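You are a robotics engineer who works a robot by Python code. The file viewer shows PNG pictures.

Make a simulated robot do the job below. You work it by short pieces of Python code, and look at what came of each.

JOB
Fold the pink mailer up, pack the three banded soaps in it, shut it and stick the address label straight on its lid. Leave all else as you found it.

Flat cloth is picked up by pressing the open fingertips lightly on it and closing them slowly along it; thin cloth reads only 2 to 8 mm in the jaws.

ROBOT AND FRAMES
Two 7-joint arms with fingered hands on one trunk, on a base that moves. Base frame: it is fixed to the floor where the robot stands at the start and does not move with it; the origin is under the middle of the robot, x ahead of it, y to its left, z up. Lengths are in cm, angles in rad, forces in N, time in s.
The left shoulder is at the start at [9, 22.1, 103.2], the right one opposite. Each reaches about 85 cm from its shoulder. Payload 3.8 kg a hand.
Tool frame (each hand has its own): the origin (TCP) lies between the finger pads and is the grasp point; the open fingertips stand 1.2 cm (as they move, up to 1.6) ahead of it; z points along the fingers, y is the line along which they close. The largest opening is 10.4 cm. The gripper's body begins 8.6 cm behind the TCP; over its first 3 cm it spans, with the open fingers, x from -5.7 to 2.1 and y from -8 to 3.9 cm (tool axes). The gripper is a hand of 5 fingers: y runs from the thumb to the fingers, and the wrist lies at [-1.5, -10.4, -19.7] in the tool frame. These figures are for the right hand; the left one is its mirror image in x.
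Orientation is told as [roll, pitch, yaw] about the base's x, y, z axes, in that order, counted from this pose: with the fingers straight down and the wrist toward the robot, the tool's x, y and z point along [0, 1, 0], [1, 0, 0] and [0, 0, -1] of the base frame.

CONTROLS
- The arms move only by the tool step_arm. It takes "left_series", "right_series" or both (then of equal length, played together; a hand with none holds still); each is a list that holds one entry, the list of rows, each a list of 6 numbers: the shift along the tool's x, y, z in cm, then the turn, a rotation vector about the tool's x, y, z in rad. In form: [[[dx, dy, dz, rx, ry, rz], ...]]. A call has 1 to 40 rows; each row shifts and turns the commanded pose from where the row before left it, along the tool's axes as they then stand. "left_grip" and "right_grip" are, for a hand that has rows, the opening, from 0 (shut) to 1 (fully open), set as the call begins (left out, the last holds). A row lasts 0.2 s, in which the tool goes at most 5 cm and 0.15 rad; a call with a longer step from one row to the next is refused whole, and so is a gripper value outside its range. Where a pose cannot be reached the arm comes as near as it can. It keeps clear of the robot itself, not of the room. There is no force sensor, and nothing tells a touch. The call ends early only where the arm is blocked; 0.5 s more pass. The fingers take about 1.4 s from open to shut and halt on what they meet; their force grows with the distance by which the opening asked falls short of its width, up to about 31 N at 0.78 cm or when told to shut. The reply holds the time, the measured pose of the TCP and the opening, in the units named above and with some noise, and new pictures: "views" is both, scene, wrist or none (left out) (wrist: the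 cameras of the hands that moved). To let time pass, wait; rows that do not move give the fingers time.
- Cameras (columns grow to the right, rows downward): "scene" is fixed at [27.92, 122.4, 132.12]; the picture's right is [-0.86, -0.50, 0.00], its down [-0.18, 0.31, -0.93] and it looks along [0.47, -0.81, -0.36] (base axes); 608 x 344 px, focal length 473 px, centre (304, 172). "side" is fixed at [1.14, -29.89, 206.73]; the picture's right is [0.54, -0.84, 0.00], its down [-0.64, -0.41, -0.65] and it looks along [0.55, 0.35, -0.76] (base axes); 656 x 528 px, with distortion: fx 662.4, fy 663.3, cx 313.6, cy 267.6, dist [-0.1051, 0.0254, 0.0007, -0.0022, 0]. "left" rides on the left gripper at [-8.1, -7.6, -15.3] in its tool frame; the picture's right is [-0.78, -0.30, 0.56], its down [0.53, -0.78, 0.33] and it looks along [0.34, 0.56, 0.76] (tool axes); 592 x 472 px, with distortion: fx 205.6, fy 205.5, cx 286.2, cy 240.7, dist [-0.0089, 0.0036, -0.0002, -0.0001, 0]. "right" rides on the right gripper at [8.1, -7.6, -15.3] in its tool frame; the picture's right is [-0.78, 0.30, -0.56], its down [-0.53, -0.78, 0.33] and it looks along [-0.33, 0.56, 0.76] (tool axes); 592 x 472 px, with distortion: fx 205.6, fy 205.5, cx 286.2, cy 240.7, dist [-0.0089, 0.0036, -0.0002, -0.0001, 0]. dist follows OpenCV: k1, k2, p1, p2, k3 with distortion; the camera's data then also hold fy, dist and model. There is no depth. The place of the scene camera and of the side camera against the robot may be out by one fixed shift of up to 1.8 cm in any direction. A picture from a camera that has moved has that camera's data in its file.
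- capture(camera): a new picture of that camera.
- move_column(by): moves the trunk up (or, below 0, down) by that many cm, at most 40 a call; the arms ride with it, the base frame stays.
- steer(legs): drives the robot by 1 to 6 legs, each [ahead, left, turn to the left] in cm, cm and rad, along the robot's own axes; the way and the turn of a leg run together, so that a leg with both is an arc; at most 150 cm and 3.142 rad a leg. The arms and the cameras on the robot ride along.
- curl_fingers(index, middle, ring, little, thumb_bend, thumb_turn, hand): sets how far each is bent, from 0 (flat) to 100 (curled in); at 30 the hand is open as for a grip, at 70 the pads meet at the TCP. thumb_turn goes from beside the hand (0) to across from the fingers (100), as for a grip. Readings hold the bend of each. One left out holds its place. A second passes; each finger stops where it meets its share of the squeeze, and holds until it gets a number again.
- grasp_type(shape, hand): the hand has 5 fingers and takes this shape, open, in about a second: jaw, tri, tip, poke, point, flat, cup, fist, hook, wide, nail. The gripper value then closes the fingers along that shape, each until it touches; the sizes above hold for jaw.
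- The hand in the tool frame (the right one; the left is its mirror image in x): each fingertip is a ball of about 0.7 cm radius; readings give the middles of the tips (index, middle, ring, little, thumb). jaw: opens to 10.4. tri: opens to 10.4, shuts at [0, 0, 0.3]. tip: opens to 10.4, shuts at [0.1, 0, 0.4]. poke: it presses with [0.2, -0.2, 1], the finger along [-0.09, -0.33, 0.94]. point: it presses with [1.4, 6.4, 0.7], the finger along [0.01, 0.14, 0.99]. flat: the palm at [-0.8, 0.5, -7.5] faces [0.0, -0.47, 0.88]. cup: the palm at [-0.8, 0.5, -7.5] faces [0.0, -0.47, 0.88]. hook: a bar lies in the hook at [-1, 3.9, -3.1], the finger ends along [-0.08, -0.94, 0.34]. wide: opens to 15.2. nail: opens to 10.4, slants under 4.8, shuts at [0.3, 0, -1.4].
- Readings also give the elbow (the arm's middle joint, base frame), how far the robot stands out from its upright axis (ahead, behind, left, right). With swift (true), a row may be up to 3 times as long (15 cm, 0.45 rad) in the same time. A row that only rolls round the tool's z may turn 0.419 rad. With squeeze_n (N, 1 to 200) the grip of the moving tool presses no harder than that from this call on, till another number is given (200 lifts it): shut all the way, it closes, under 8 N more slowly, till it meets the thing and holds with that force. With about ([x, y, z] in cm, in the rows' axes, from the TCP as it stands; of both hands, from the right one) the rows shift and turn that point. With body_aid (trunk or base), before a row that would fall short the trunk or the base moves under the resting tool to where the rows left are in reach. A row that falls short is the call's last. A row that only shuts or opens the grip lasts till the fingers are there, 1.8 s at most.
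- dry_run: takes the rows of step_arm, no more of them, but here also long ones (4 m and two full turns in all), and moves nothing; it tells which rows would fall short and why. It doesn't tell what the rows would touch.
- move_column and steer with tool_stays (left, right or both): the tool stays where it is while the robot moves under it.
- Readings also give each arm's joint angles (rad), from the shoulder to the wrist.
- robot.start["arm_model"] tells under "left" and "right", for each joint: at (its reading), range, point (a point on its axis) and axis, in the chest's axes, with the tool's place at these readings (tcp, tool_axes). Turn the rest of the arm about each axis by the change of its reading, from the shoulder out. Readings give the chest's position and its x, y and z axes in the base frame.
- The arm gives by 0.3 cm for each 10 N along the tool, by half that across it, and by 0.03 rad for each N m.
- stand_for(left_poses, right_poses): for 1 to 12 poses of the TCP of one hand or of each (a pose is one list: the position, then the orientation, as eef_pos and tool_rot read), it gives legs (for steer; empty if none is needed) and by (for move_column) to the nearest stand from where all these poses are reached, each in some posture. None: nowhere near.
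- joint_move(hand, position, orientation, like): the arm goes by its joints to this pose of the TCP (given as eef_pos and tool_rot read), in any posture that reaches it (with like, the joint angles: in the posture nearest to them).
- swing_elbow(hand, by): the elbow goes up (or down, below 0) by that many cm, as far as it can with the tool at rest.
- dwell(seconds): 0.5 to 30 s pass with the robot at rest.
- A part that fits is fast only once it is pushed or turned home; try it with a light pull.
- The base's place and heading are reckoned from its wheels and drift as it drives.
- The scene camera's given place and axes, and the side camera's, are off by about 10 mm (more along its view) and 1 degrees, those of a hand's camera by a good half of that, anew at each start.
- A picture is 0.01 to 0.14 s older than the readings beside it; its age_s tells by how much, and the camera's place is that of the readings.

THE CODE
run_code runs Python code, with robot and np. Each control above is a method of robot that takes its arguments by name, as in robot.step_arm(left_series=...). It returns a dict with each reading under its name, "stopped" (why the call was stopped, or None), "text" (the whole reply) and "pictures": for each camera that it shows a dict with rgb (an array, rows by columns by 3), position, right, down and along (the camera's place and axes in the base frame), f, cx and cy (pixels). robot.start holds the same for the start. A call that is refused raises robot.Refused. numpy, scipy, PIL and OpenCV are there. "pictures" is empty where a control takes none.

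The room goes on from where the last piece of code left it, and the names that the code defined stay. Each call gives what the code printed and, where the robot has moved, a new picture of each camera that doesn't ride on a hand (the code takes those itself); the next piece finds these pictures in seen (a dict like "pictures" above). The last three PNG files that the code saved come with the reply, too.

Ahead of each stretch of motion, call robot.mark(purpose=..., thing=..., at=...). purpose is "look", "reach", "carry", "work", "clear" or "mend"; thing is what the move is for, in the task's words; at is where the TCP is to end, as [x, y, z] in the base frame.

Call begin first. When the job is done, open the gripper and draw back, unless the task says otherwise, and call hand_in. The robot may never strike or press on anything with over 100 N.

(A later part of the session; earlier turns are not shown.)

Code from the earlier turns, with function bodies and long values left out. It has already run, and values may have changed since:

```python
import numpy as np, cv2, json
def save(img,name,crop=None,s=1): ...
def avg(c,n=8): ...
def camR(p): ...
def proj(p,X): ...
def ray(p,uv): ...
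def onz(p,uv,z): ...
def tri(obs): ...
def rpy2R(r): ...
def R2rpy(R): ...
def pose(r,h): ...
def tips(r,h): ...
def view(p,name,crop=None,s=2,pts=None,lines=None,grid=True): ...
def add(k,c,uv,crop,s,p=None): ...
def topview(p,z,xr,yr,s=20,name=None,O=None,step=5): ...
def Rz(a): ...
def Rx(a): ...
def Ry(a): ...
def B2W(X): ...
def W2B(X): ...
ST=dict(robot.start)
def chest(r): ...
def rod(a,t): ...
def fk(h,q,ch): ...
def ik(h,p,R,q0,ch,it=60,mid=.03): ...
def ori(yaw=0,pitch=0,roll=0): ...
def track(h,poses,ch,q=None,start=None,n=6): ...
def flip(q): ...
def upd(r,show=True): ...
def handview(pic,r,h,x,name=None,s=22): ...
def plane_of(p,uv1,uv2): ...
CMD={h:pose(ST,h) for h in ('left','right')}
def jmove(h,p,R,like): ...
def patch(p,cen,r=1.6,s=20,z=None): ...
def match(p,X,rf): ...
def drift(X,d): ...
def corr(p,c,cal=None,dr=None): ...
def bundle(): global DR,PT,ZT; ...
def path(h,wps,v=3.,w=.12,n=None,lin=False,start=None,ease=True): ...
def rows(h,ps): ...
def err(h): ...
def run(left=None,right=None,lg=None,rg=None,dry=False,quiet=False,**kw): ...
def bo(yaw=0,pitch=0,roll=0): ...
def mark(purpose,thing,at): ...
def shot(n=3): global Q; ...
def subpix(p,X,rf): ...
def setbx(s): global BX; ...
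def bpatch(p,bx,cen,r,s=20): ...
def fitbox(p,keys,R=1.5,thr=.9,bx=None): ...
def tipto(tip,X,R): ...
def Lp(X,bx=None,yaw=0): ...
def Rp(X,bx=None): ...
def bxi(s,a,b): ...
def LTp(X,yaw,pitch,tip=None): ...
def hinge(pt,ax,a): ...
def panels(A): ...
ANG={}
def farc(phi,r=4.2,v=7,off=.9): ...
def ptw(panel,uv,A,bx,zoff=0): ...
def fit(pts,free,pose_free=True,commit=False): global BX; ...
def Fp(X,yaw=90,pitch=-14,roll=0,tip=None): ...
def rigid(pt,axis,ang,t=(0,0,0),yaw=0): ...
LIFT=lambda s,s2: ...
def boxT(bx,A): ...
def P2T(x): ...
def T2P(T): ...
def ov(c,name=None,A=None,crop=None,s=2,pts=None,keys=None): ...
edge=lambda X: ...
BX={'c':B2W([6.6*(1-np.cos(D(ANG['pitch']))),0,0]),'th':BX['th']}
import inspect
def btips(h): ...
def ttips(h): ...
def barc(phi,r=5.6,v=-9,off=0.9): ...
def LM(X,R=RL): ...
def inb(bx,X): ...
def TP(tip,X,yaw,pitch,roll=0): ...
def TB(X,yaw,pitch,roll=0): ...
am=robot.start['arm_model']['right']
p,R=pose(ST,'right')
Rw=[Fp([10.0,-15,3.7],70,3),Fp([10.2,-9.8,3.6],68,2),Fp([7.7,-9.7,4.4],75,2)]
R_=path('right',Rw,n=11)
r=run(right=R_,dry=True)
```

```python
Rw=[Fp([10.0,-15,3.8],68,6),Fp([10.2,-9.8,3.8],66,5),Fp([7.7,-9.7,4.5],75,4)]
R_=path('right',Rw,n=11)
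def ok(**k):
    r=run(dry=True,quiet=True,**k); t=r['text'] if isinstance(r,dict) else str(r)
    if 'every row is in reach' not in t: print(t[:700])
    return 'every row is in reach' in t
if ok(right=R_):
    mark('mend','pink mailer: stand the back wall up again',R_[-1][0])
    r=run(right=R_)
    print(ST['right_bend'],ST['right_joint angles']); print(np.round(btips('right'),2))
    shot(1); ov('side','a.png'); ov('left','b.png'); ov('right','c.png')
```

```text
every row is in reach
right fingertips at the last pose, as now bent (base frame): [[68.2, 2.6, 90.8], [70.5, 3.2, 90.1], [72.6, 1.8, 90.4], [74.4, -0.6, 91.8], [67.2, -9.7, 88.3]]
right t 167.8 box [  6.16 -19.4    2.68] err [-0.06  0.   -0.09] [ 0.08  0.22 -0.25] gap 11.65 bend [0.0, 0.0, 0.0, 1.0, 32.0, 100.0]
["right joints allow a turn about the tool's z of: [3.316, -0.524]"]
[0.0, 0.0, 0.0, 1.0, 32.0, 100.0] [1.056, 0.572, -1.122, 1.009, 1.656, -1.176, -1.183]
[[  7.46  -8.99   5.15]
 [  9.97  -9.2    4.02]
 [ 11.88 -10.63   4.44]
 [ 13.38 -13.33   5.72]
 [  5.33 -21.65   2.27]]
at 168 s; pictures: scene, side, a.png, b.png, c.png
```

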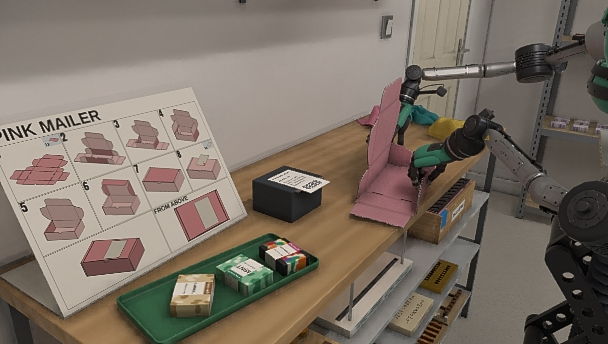

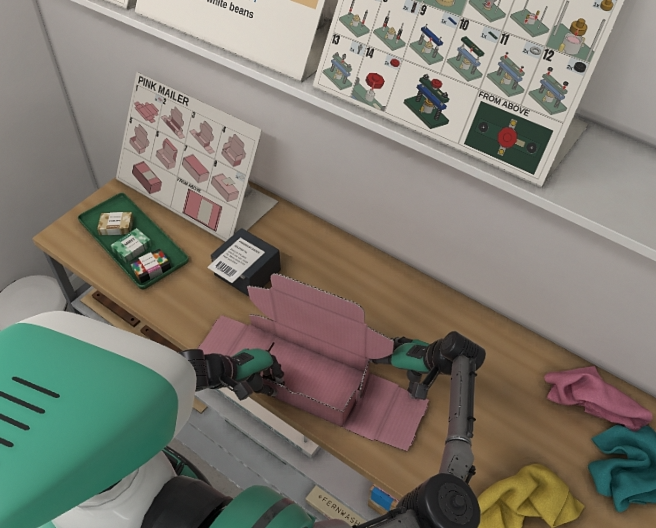

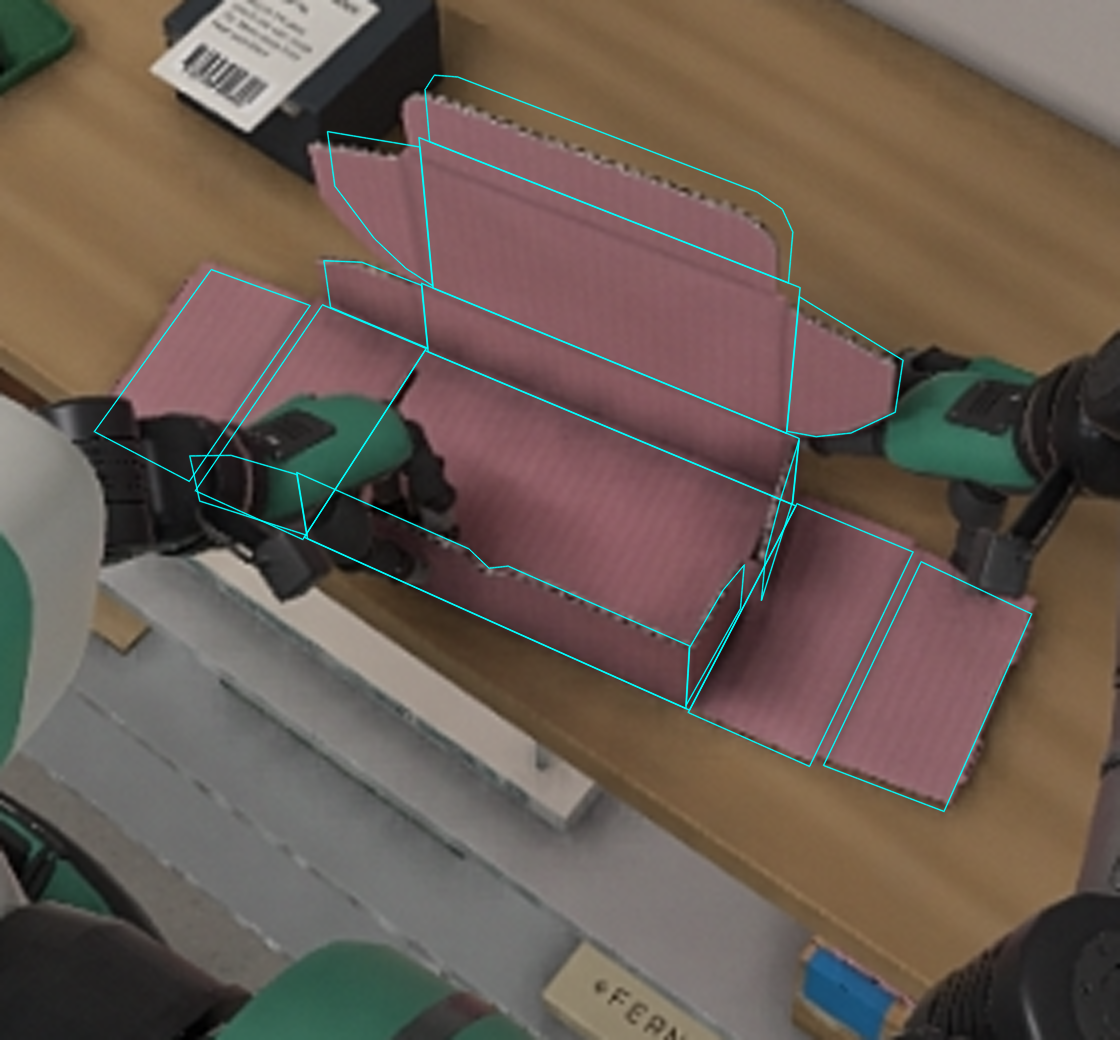

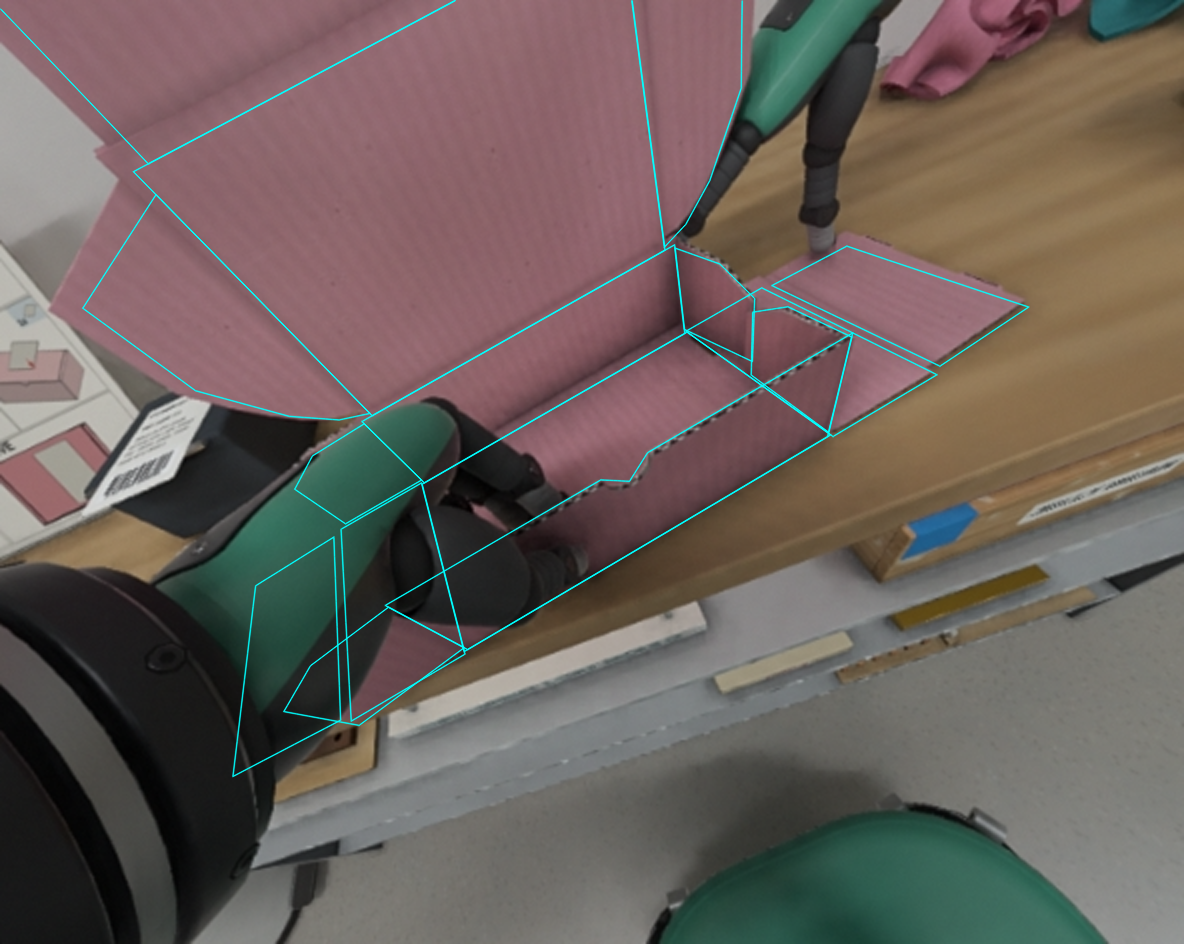

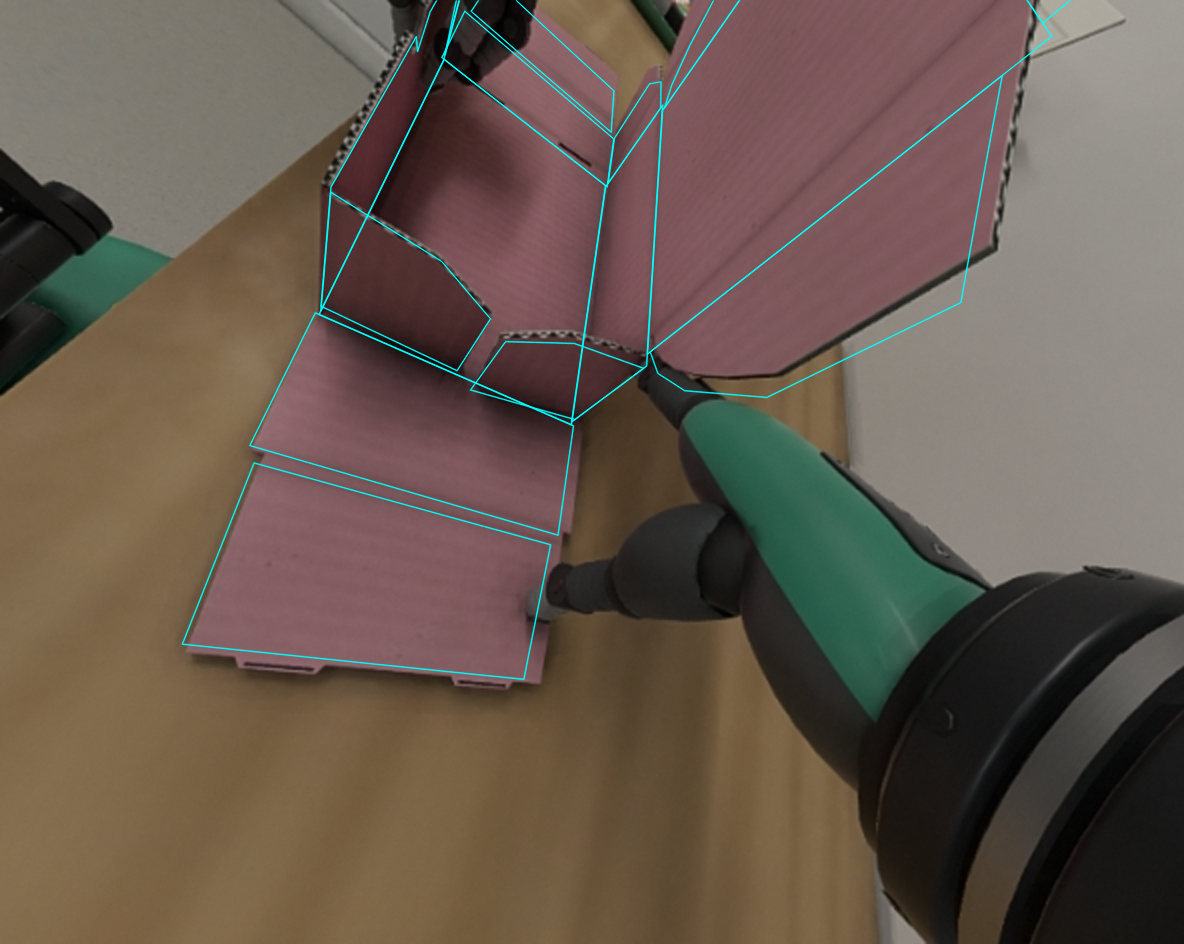

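```python
r=robot.dwell(seconds=10); upd(r)
fm=np.array([-1.05,10.8,-2.08])
Rw=[Fp([9.0,-13,5.0],72,6),Fp([5.5,-21,6.0],76,9),TP(fm,[0.8,-26.3,5.2],85,11,0),TP(fm,[0.1,-26.4,1.7],88,11,0)]
R_=path('right',Rw,n=14)
def rotbox(pose_,axis,ang,ctr):
    # rotate a world pose about a box-frame axis through box point ctr
    from scipy.spatial.transform import Rotation as Ro
    a=Rz(BX['th'])@np.array(axis,float); M=Ro.from_rotvec(a*np.radians(ang)).as_matrix(); c=B2W(ctr)
    return (c+M@(pose_[0]-c),M@pose_[1])
Lflat=pose(ST,'left'); Lflat=(Lflat[0],CMD['left'][1])
Lflat=rotbox(Lflat,[0,1,0],-8,[-6.6,0,0.15])
Ltilt=rotbox(Lflat,[1,0,0],-5.3,[0,24.75,0])
print(np.round(W2B(Lflat[0]),2),np.round(W2B(Ltilt[0]),2))
L=[CMD['left']]*9+path('left',[Ltilt],n=5)
if ok(left=L,right=R_):
    mark('reach','pink mailer: right side panel',R_[-1][0])
    r=run(left=L,right=R_)
    print(np.round(btips('right'),2))
    ANG.update(b=78,f=82,roll=-5.3,dz=2.3)
    shot(1); ov('side','a.png'); ov('left','b.png'); ov('right','c.png')
```

```text
[-7.53  4.02  3.45] [-7.53  4.43  5.35]
every row is in reach
left fingertips at the last pose, as now bent (base frame): [[52.8, 14.1, 91.2], [52.8, 15.8, 90.7], [52.6, 17.4, 90.3], [52.6, 19.3, 90.8], [51.5, 14.8, 91.0]]
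right fingertips at the last pose, as now bent (base frame): [[60.7, -15.8, 88.5], [62.4, -15.2, 87.5], [64.7, -15.8, 88.1], [66.9, -17.5, 89.8], [62.0, -28.4, 87.5]]
left t 181.6 box [-7.5   4.53  5.2 ] err [ 0.02  0.1  -0.15] [ 0.32  0.03 -0.  ] gap 0.01 bend [67.0, 70.0, 71.0, 71.0, 72.0, 100.0]
right t 181.6 box [ -1.23 -37.26   1.63] err [ 0.09  0.11 -0.09] [ 0.23  0.01 -0.17] gap 10.88 bend [0.0, 0.0, 0.0, 1.0, 32.0, 100.0]
["left joints allow a turn about the tool's z of: [0.873, -1.396]", "right joints allow a turn about the tool's z of: [4.538, -0.873]"]
[[ -1.97 -27.34   2.33]
 [  0.31 -26.57   1.5 ]
 [  2.39 -27.3    2.16]
 [  4.43 -29.4    3.75]
 [ -1.53 -39.66   1.51]]
at 182 s; pictures: scene, side, a.png, b.png, c.png
```

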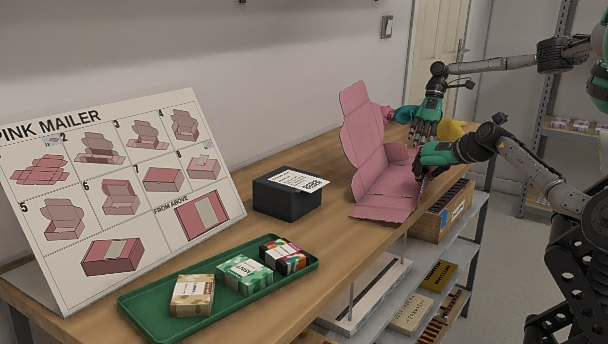

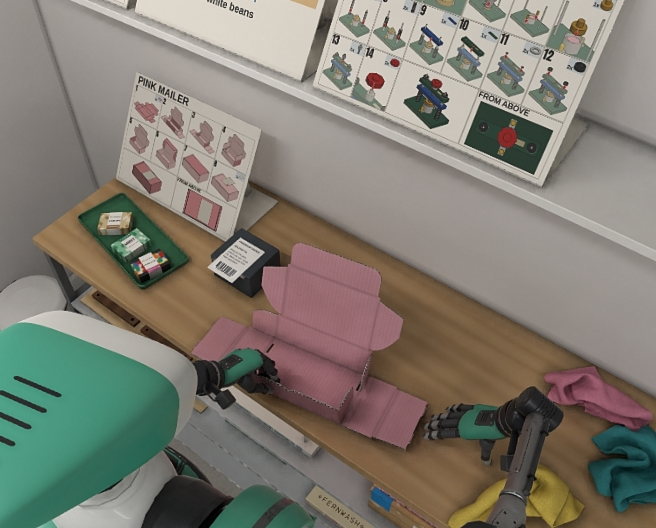

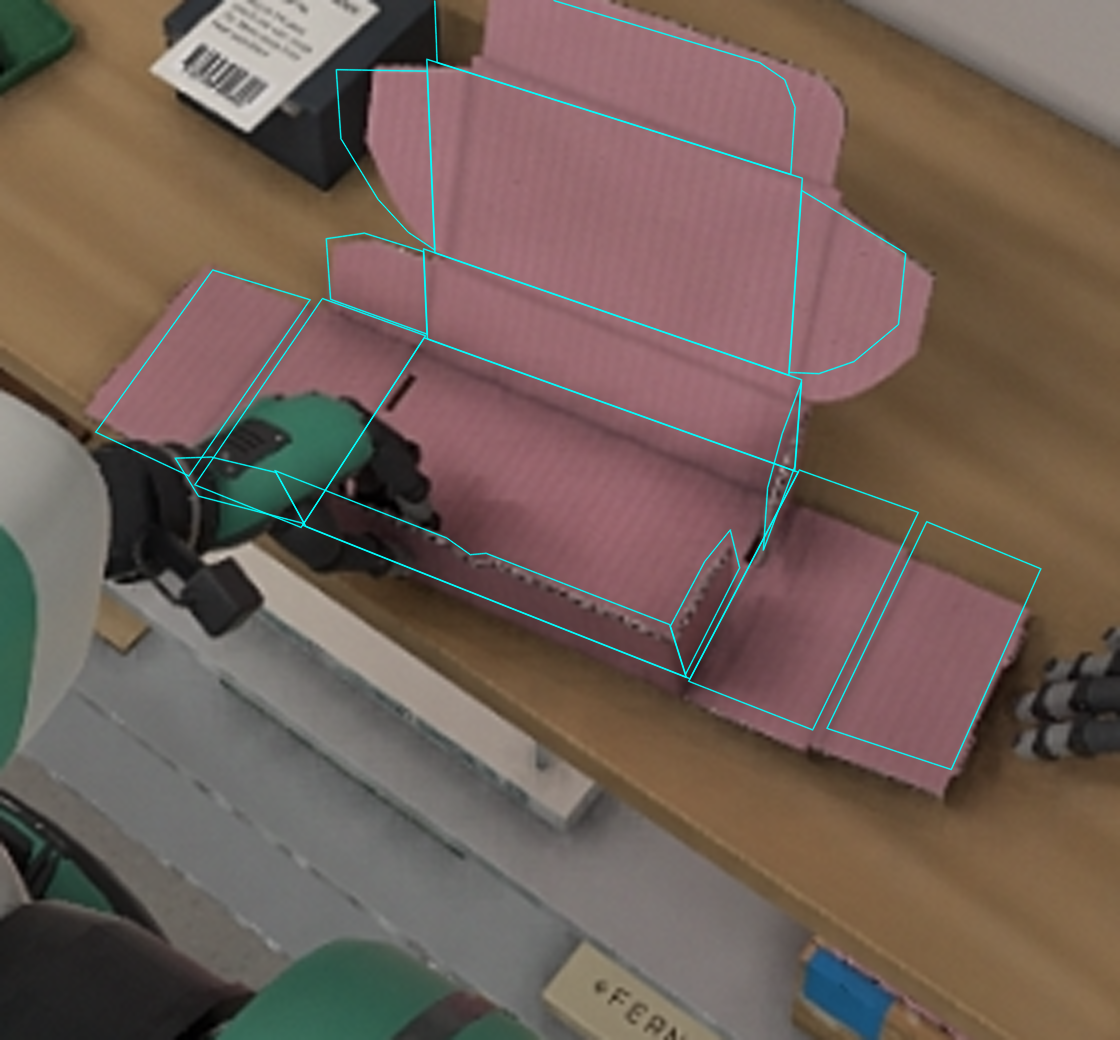

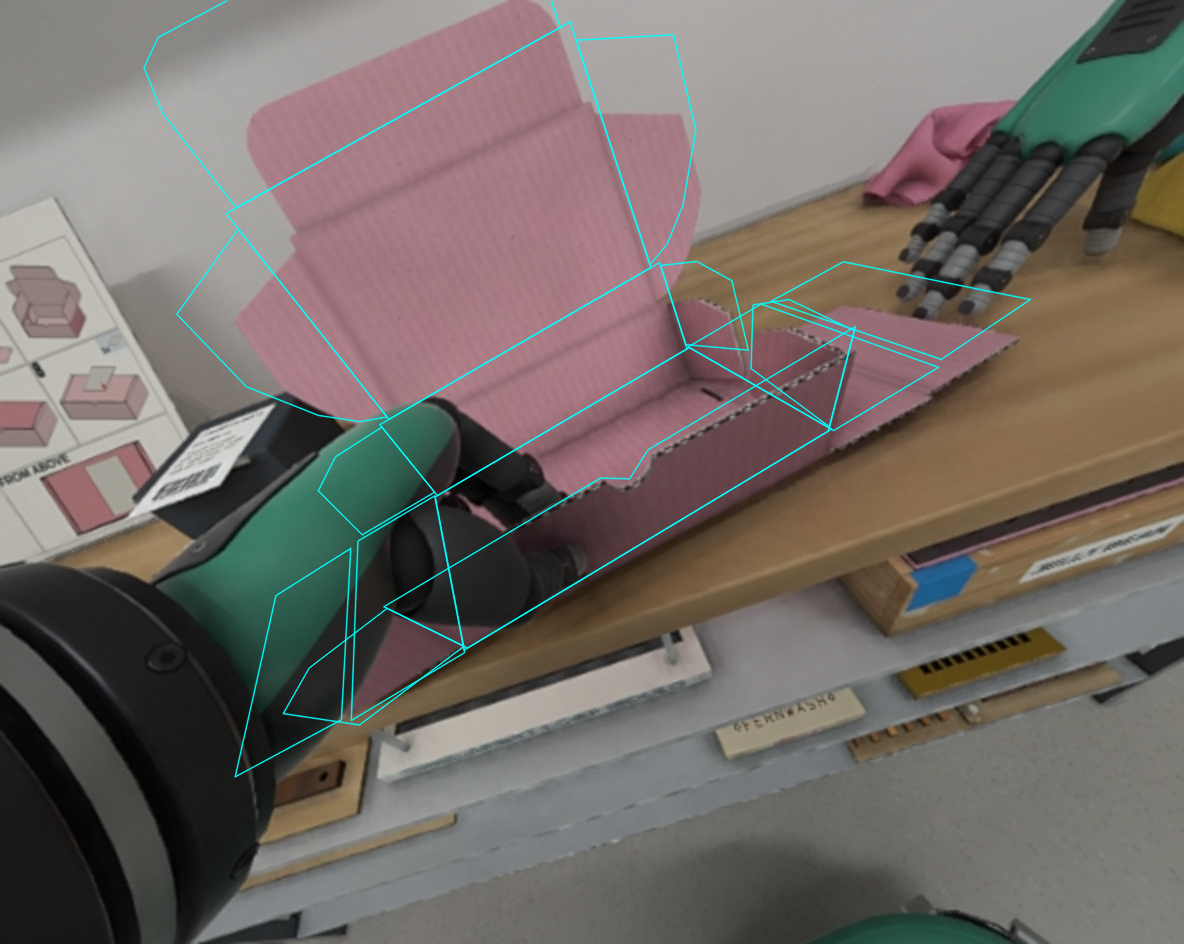

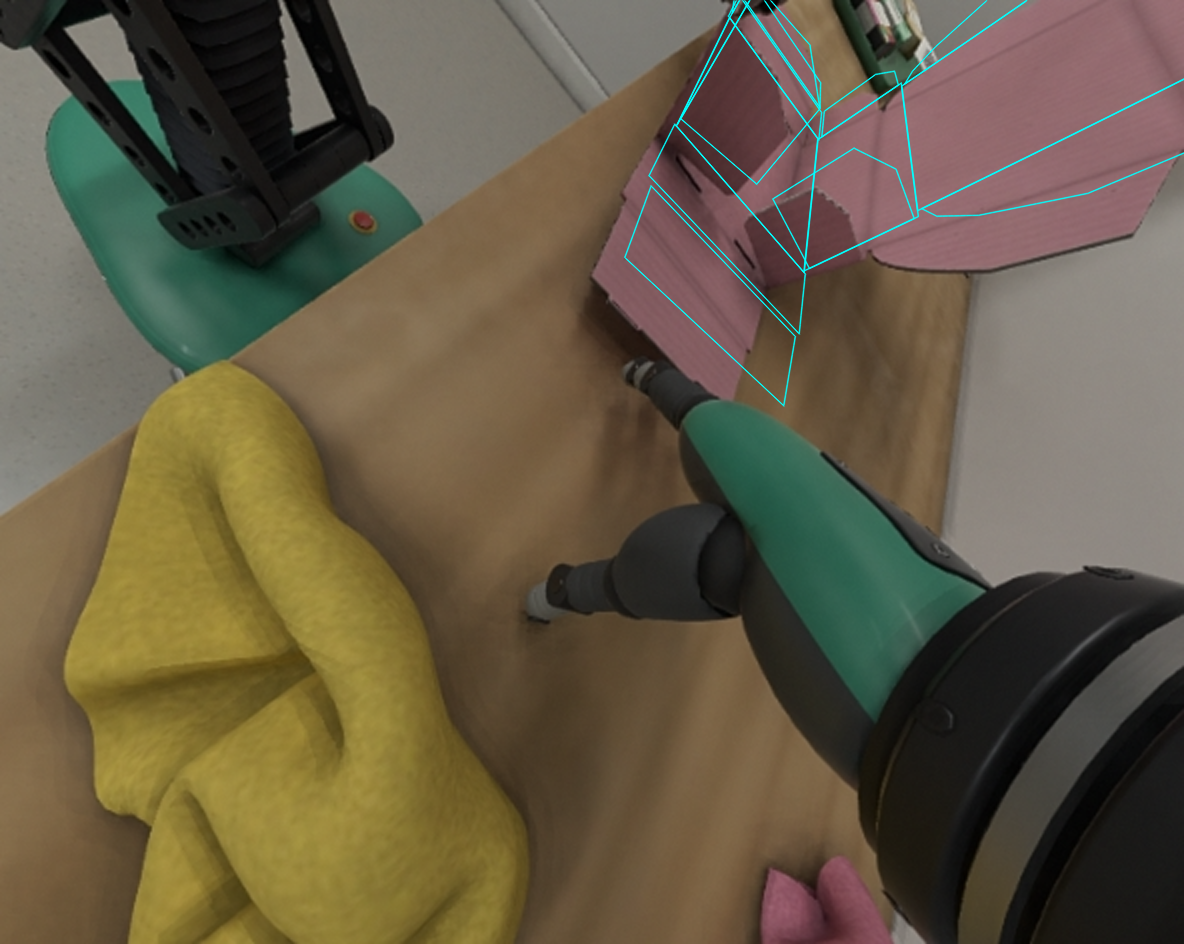

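```python
pts=[('side','floor',(3.5,10.67),(401,392)),('side','iL',(6.05,24.75),(203,266)),('side','iL',(-6.05,24.75),(86,412)),('side','iR',(6.05,-24.75),(1028,610)),('side','iR',(-6.05,-24.75),(943,797)),('side','lid',(25.95,-10.3),(838,190)),('side','lid',(25.95,10.3),(474,58)),
('left','floor',(3.5,-10.67),(712,395)),('left','iR',(6.05,-24.75),(848,307)),('left','iR',(-6.05,-24.75),(1019,340)),('left','f',(-13.1,-11),(851,351)),('left','lid',(25.95,-10.3),(589,100)),('left','lid',(25.95,10.3),(291,238)),
('right','floor',(-3.5,-10.67),(689,173)),('right','floor',(3.5,-10.67),(745,253)),('right','iR',(-6.05,-24.75),(593,276))]
BXflat={'c':BX['c'].copy(),'th':BX['th']}
fit(pts,['f','b','roll','pitch','dz'],commit=True)
for uv in [(-6.05,-24.75),(0,-24.75),(6.05,-24.75)]: print(np.round(ptw('iR',uv,ANG,BX)-np.array([0,0,85.96]),2))
for uv in [(-6.05,24.75),(6.05,24.75)]: print(np.round(ptw('iL',uv,ANG,BX)-np.array([0,0,85.96]),2))
print(np.round(tips(ST,'right')-np.array([0,0,85.96]),2)); print(np.round(ttips('left'),2))
```

```text
[59.4  11.35 85.96] 4.8 {'f': np.float64(79.9), 'b': np.float64(75.0), 'roll': np.float64(-1.5), 'pitch': np.float64(6.0), 'dz': np.float64(1.1)} res mm [0.1 3.7 2.6 0.8 2.5 2.4 1.4 0.4 5.7 1.2 0.8 0.6 4.7 1.5 2.  0.8]
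[ 55.56 -13.79   2.52]
[ 61.55 -13.29   1.89]
[ 67.55 -12.79   1.26]
[51.29 35.51  1.27]
[63.28 36.51  0.  ]
[[ 60.45 -16.23   2.33]
 [ 62.64 -15.25   1.5 ]
 [ 64.78 -15.76   2.16]
 [ 67.02 -17.65   3.75]
 [ 62.1  -28.45   1.51]]
[[-0.69  1.14  0.5 ]
 [ 1.1   0.78  0.3 ]
 [ 2.87  0.51 -0.04]
 [ 4.22  0.53 -1.16]
 [ 0.04 -0.22  0.17]]
at 182 s; pictures: none, as the robot has not moved
```

```python
pc=W2B(CMD['left'][0])
L2=rotbox(CMD['left'],[0,1,0],-7,pc); L2=rotbox(L2,[1,0,0],-2,pc); L2=(L2[0]+np.array([0,0,0.9]),L2[1])
L=path('left',[L2],n=4)
if ok(left=L):
    mark('work','pink mailer: lift the right side panel',L2[0])
    r=run(left=L)
    ANG.update(roll=-4,pitch=0,dz=2.4)
    shot(1); ov('side','a.png'); ov('left','b.png'); ov('right','c.png')
```

```text
every row is in reach
left fingertips at the last pose, as now bent (base frame): [[52.8, 14.1, 92.3], [52.8, 15.7, 91.7], [52.7, 17.4, 91.3], [52.6, 19.2, 91.8], [51.6, 14.8, 91.8]]
left t 182.9 box [-7.37  4.19  6.11] err [-0.06  0.08 -0.14] [ 0.22 -0.05  0.14] gap 0.01 bend [67.0, 70.0, 71.0, 71.0, 72.0, 100.0]
["left joints allow a turn about the tool's z of: [5.585, -1.047]"]
at 183 s; pictures: scene, side, a.png, b.png, c.png
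```

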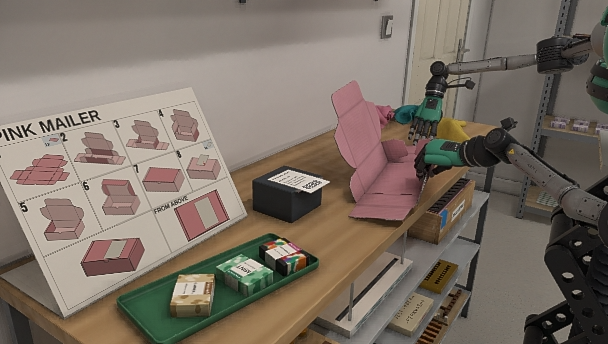

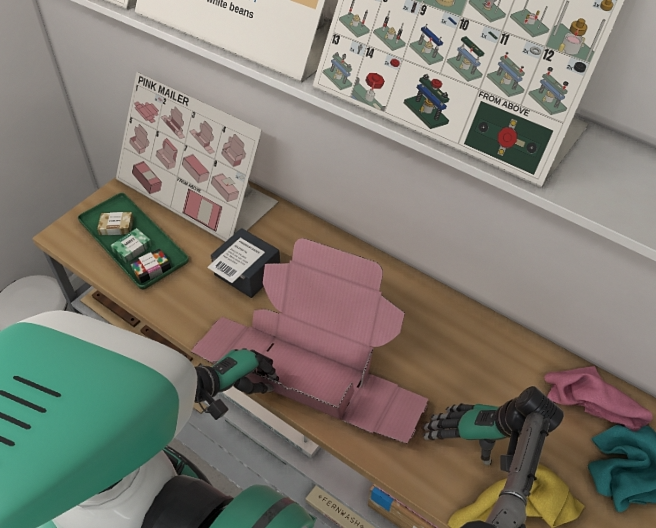

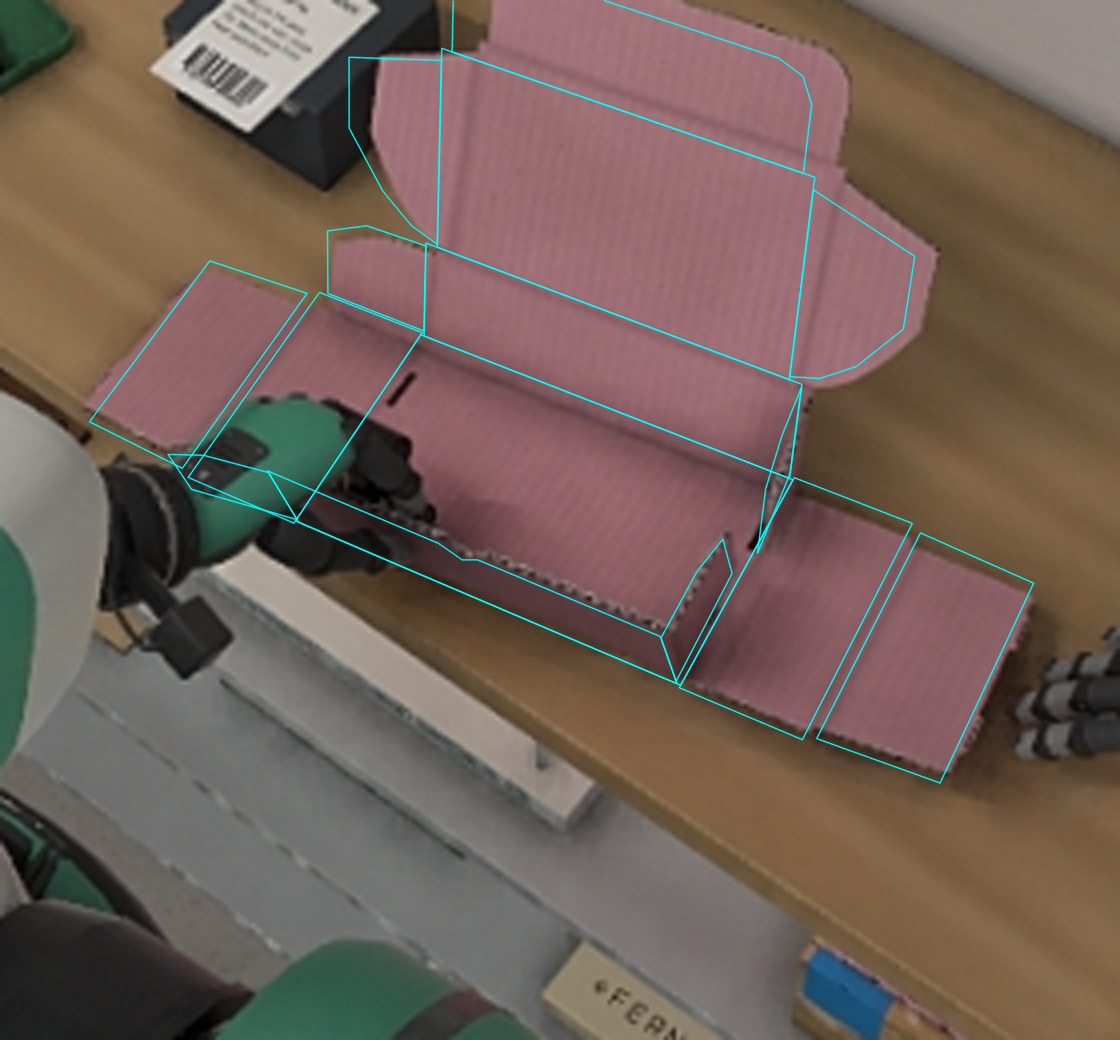

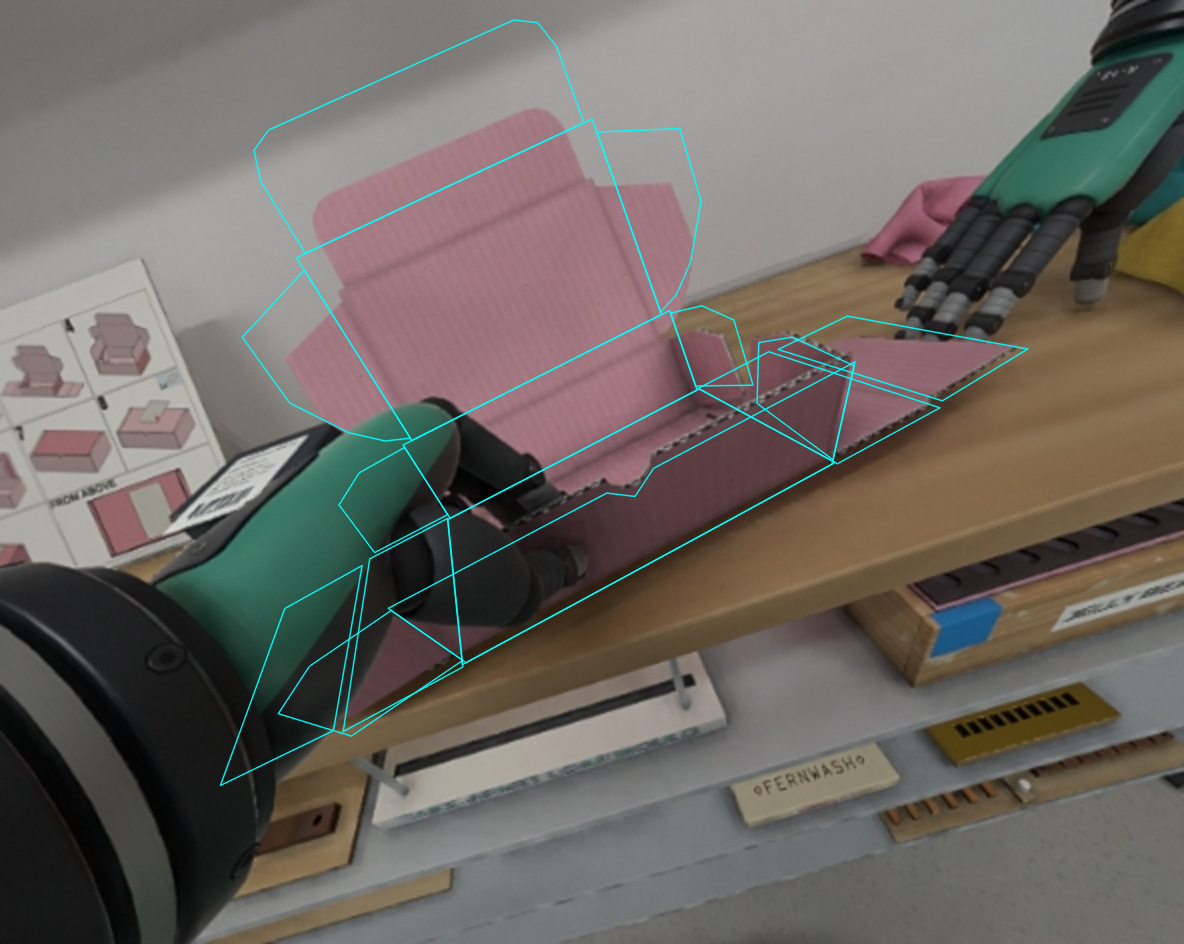

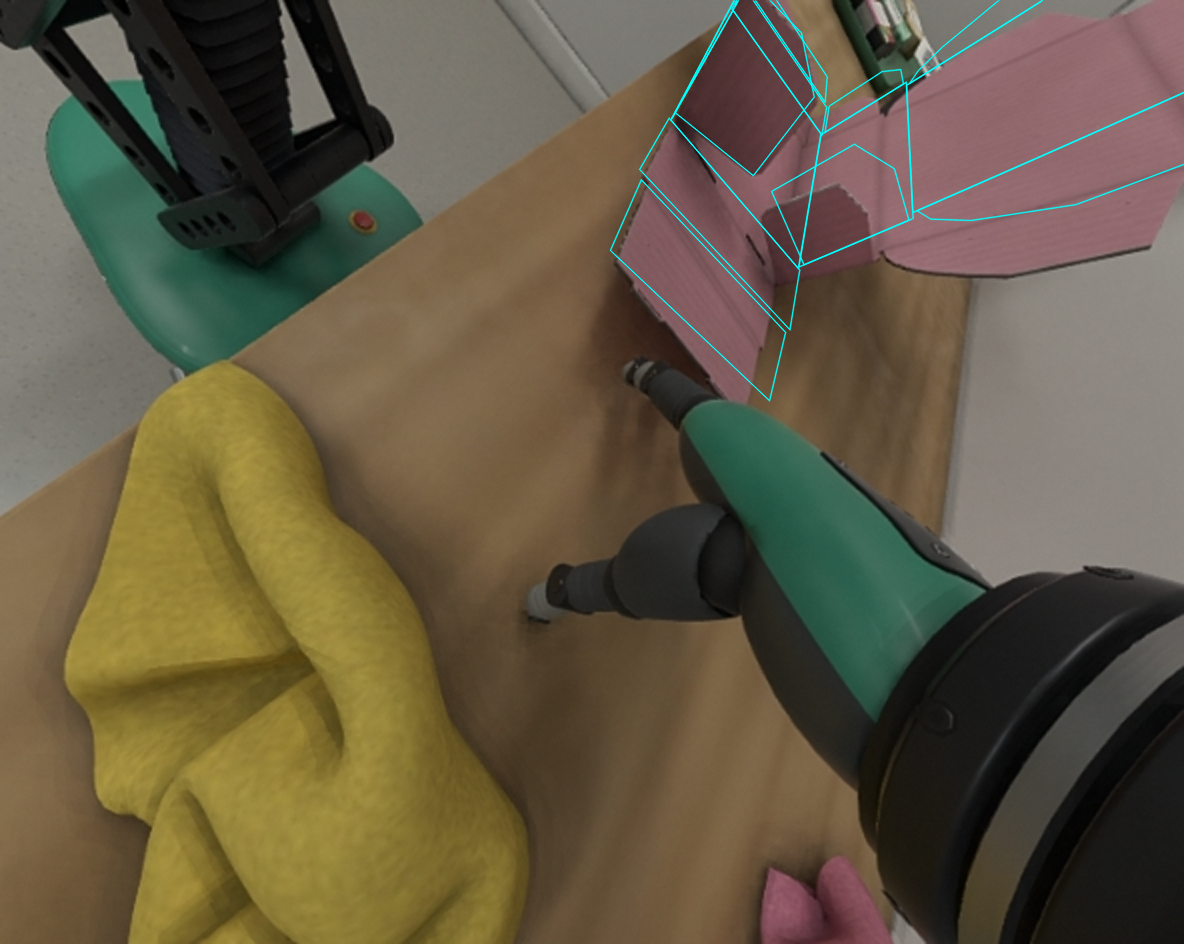

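```python
pts=[('side','floor',(3.5,10.67),(401,389)),('side','iL',(6.05,24.75),(205,266)),('side','iL',(-6.05,24.75),(86,407)),('side','iR',(6.05,-24.75),(1033,597)),('side','iR',(-6.05,-24.75),(950,773)),('side','lid',(25.95,-10.3),(841,168)),('side','lid',(25.95,10.3),(480,43)),
('left','iR',(6.05,-24.75),(855,338)),('left','iR',(-6.05,-24.75),(1024,347)),('left','f',(-13.1,-11),(851,354)),('left','lid',(25.95,-10.3),(592,178)),('left','lid',(25.95,10.3),(339,291)),
('right','floor',(-3.5,-10.67),(706,165)),('right','floor',(3.5,-10.67),(756,249)),('right','iR',(-6.05,-24.75),(615,258))]
fit(pts,['f','b','roll','pitch','dz'],commit=True)
for uv in [(-6.05,-24.75),(0,-24.75),(6.05,-24.75)]: print(np.round(W2B(ptw('iR',uv,ANG,BX)),2))
for uv in [(-6.05,24.75),(6.05,24.75)]: print(np.round(W2B(ptw('iL',uv,ANG,BX)),2))
print(np.round(btips('right'),2)); print(np.round(btips('left'),2)); print(np.round(W2B(Lflat[0]),2))
```

```text
[59.54 11.29 85.96] 4.64 {'f': np.float64(71.0), 'b': np.float64(74.2), 'roll': np.float64(-3.0), 'pitch': np.float64(9.3), 'dz': np.float64(1.8)} res mm [ 1.2  4.   2.3  1.5  2.8  3.2  1.  11.7  3.2  1.6  0.9  1.4  2.8  1.3  0.2]
[ -5.74 -24.71   4.22]
[  0.23 -24.71   3.24]
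[  6.2  -24.71   2.26]
[-6.15 24.72  1.71]
[ 5.79 24.72 -0.25]
[[ -1.31 -27.5    2.33]
 [  0.95 -26.7    1.5 ]
 [  3.04 -27.39   2.16]
 [  5.12 -29.45   3.75]
 [ -0.66 -39.82   1.51]]
[[-6.49  3.29  6.36]
 [-6.51  5.07  5.74]
 [-6.37  6.71  5.28]
 [-6.31  8.47  5.76]
 [-7.66  4.23  5.87]]
[-7.45  3.75  3.45]
at 183 s; pictures: none, as the robot has not moved
```

```python
Rw=[TP(fm,[-1.2,-25.8,1.05],90,11,6),TP(fm,[-1.3,-23.4,1.05],90,11,6)]
R1=path('right',Rw,n=5)
Rw2=[TP(fm,[-1.2,-22.4,3.2],90,11,4),TP(fm,[-0.8,-20.3,7.2],90,10,1)]
R2=path('right',Rw2,n=8,start=R1[-1])
Rpress=bo(-7,-8,-18)
Lw=[(B2W([-7.45,3.8,3.35]),bo(-7,-14,-18)),(B2W([-7.0,3.8,2.9]),Rpress)]
L=[CMD['left']]*5+path('left',Lw,n=6); L+= [L[-1]]*2
print(np.round(Rz(-BX['th'])@Lflat[1],2),np.round(Rz(-BX['th'])@bo(-7,-14,-18),2))
if ok(left=L,right=R1+R2):
    mark('work','pink mailer: raise the right side',R2[-1][0])
    r=run(left=L,right=R1+R2)
    ANG.update(roll=0,pitch=0,dz=0,f=83,oR=35,iR=20)
    print(np.round(btips('right'),2))
    shot(1); ov('side','a.png'); ov('left','b.png'); ov('right','c.png')
```

```text
[[ 0.21  0.96  0.18]
 [ 0.94 -0.14 -0.32]
 [-0.28  0.24 -0.93]] [[ 0.19  0.96  0.19]
 [ 0.93 -0.12 -0.33]
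 [-0.3   0.24 -0.92]]
every row is in reach
left fingertips at the last pose, as now bent (base frame): [[53.3, 13.8, 88.6], [53.1, 15.5, 88.2], [52.9, 17.2, 87.9], [52.9, 18.9, 88.7], [52.0, 14.5, 88.5]]
right fingertips at the last pose, as now bent (base frame): [[58.3, -10.2, 93.8], [60.4, -9.1, 93.0], [62.7, -9.7, 93.6], [64.9, -11.4, 95.1], [60.1, -22.3, 92.8]]
left t 186.6 box [-6.91  3.86  3.52] err [0.08 0.07 0.62] [-0.24 -0.53 -0.13] gap 0.01 bend [67.0, 70.0, 71.0, 71.0, 72.0, 100.0]
right t 186.6 box [ -1.9  -31.18   6.99] err [-0.02  0.12 -0.06] [ 0.04 -0.08 -0.03] gap 10.66 bend [0.0, 1.0, 0.0, 1.0, 32.0, 100.0]
["left joints allow a turn about the tool's z of: [0.873, -1.571]", "right joints allow a turn about the tool's z of: [3.84, -1.745]"]
[[ -2.95 -21.4    7.47]
 [ -0.73 -20.47   7.01]
 [  1.31 -21.15   7.59]
 [  3.52 -23.16   9.14]
 [ -2.12 -33.59   6.84]]
at 187 s; pictures: scene, side, a.png, b.png, c.png
```

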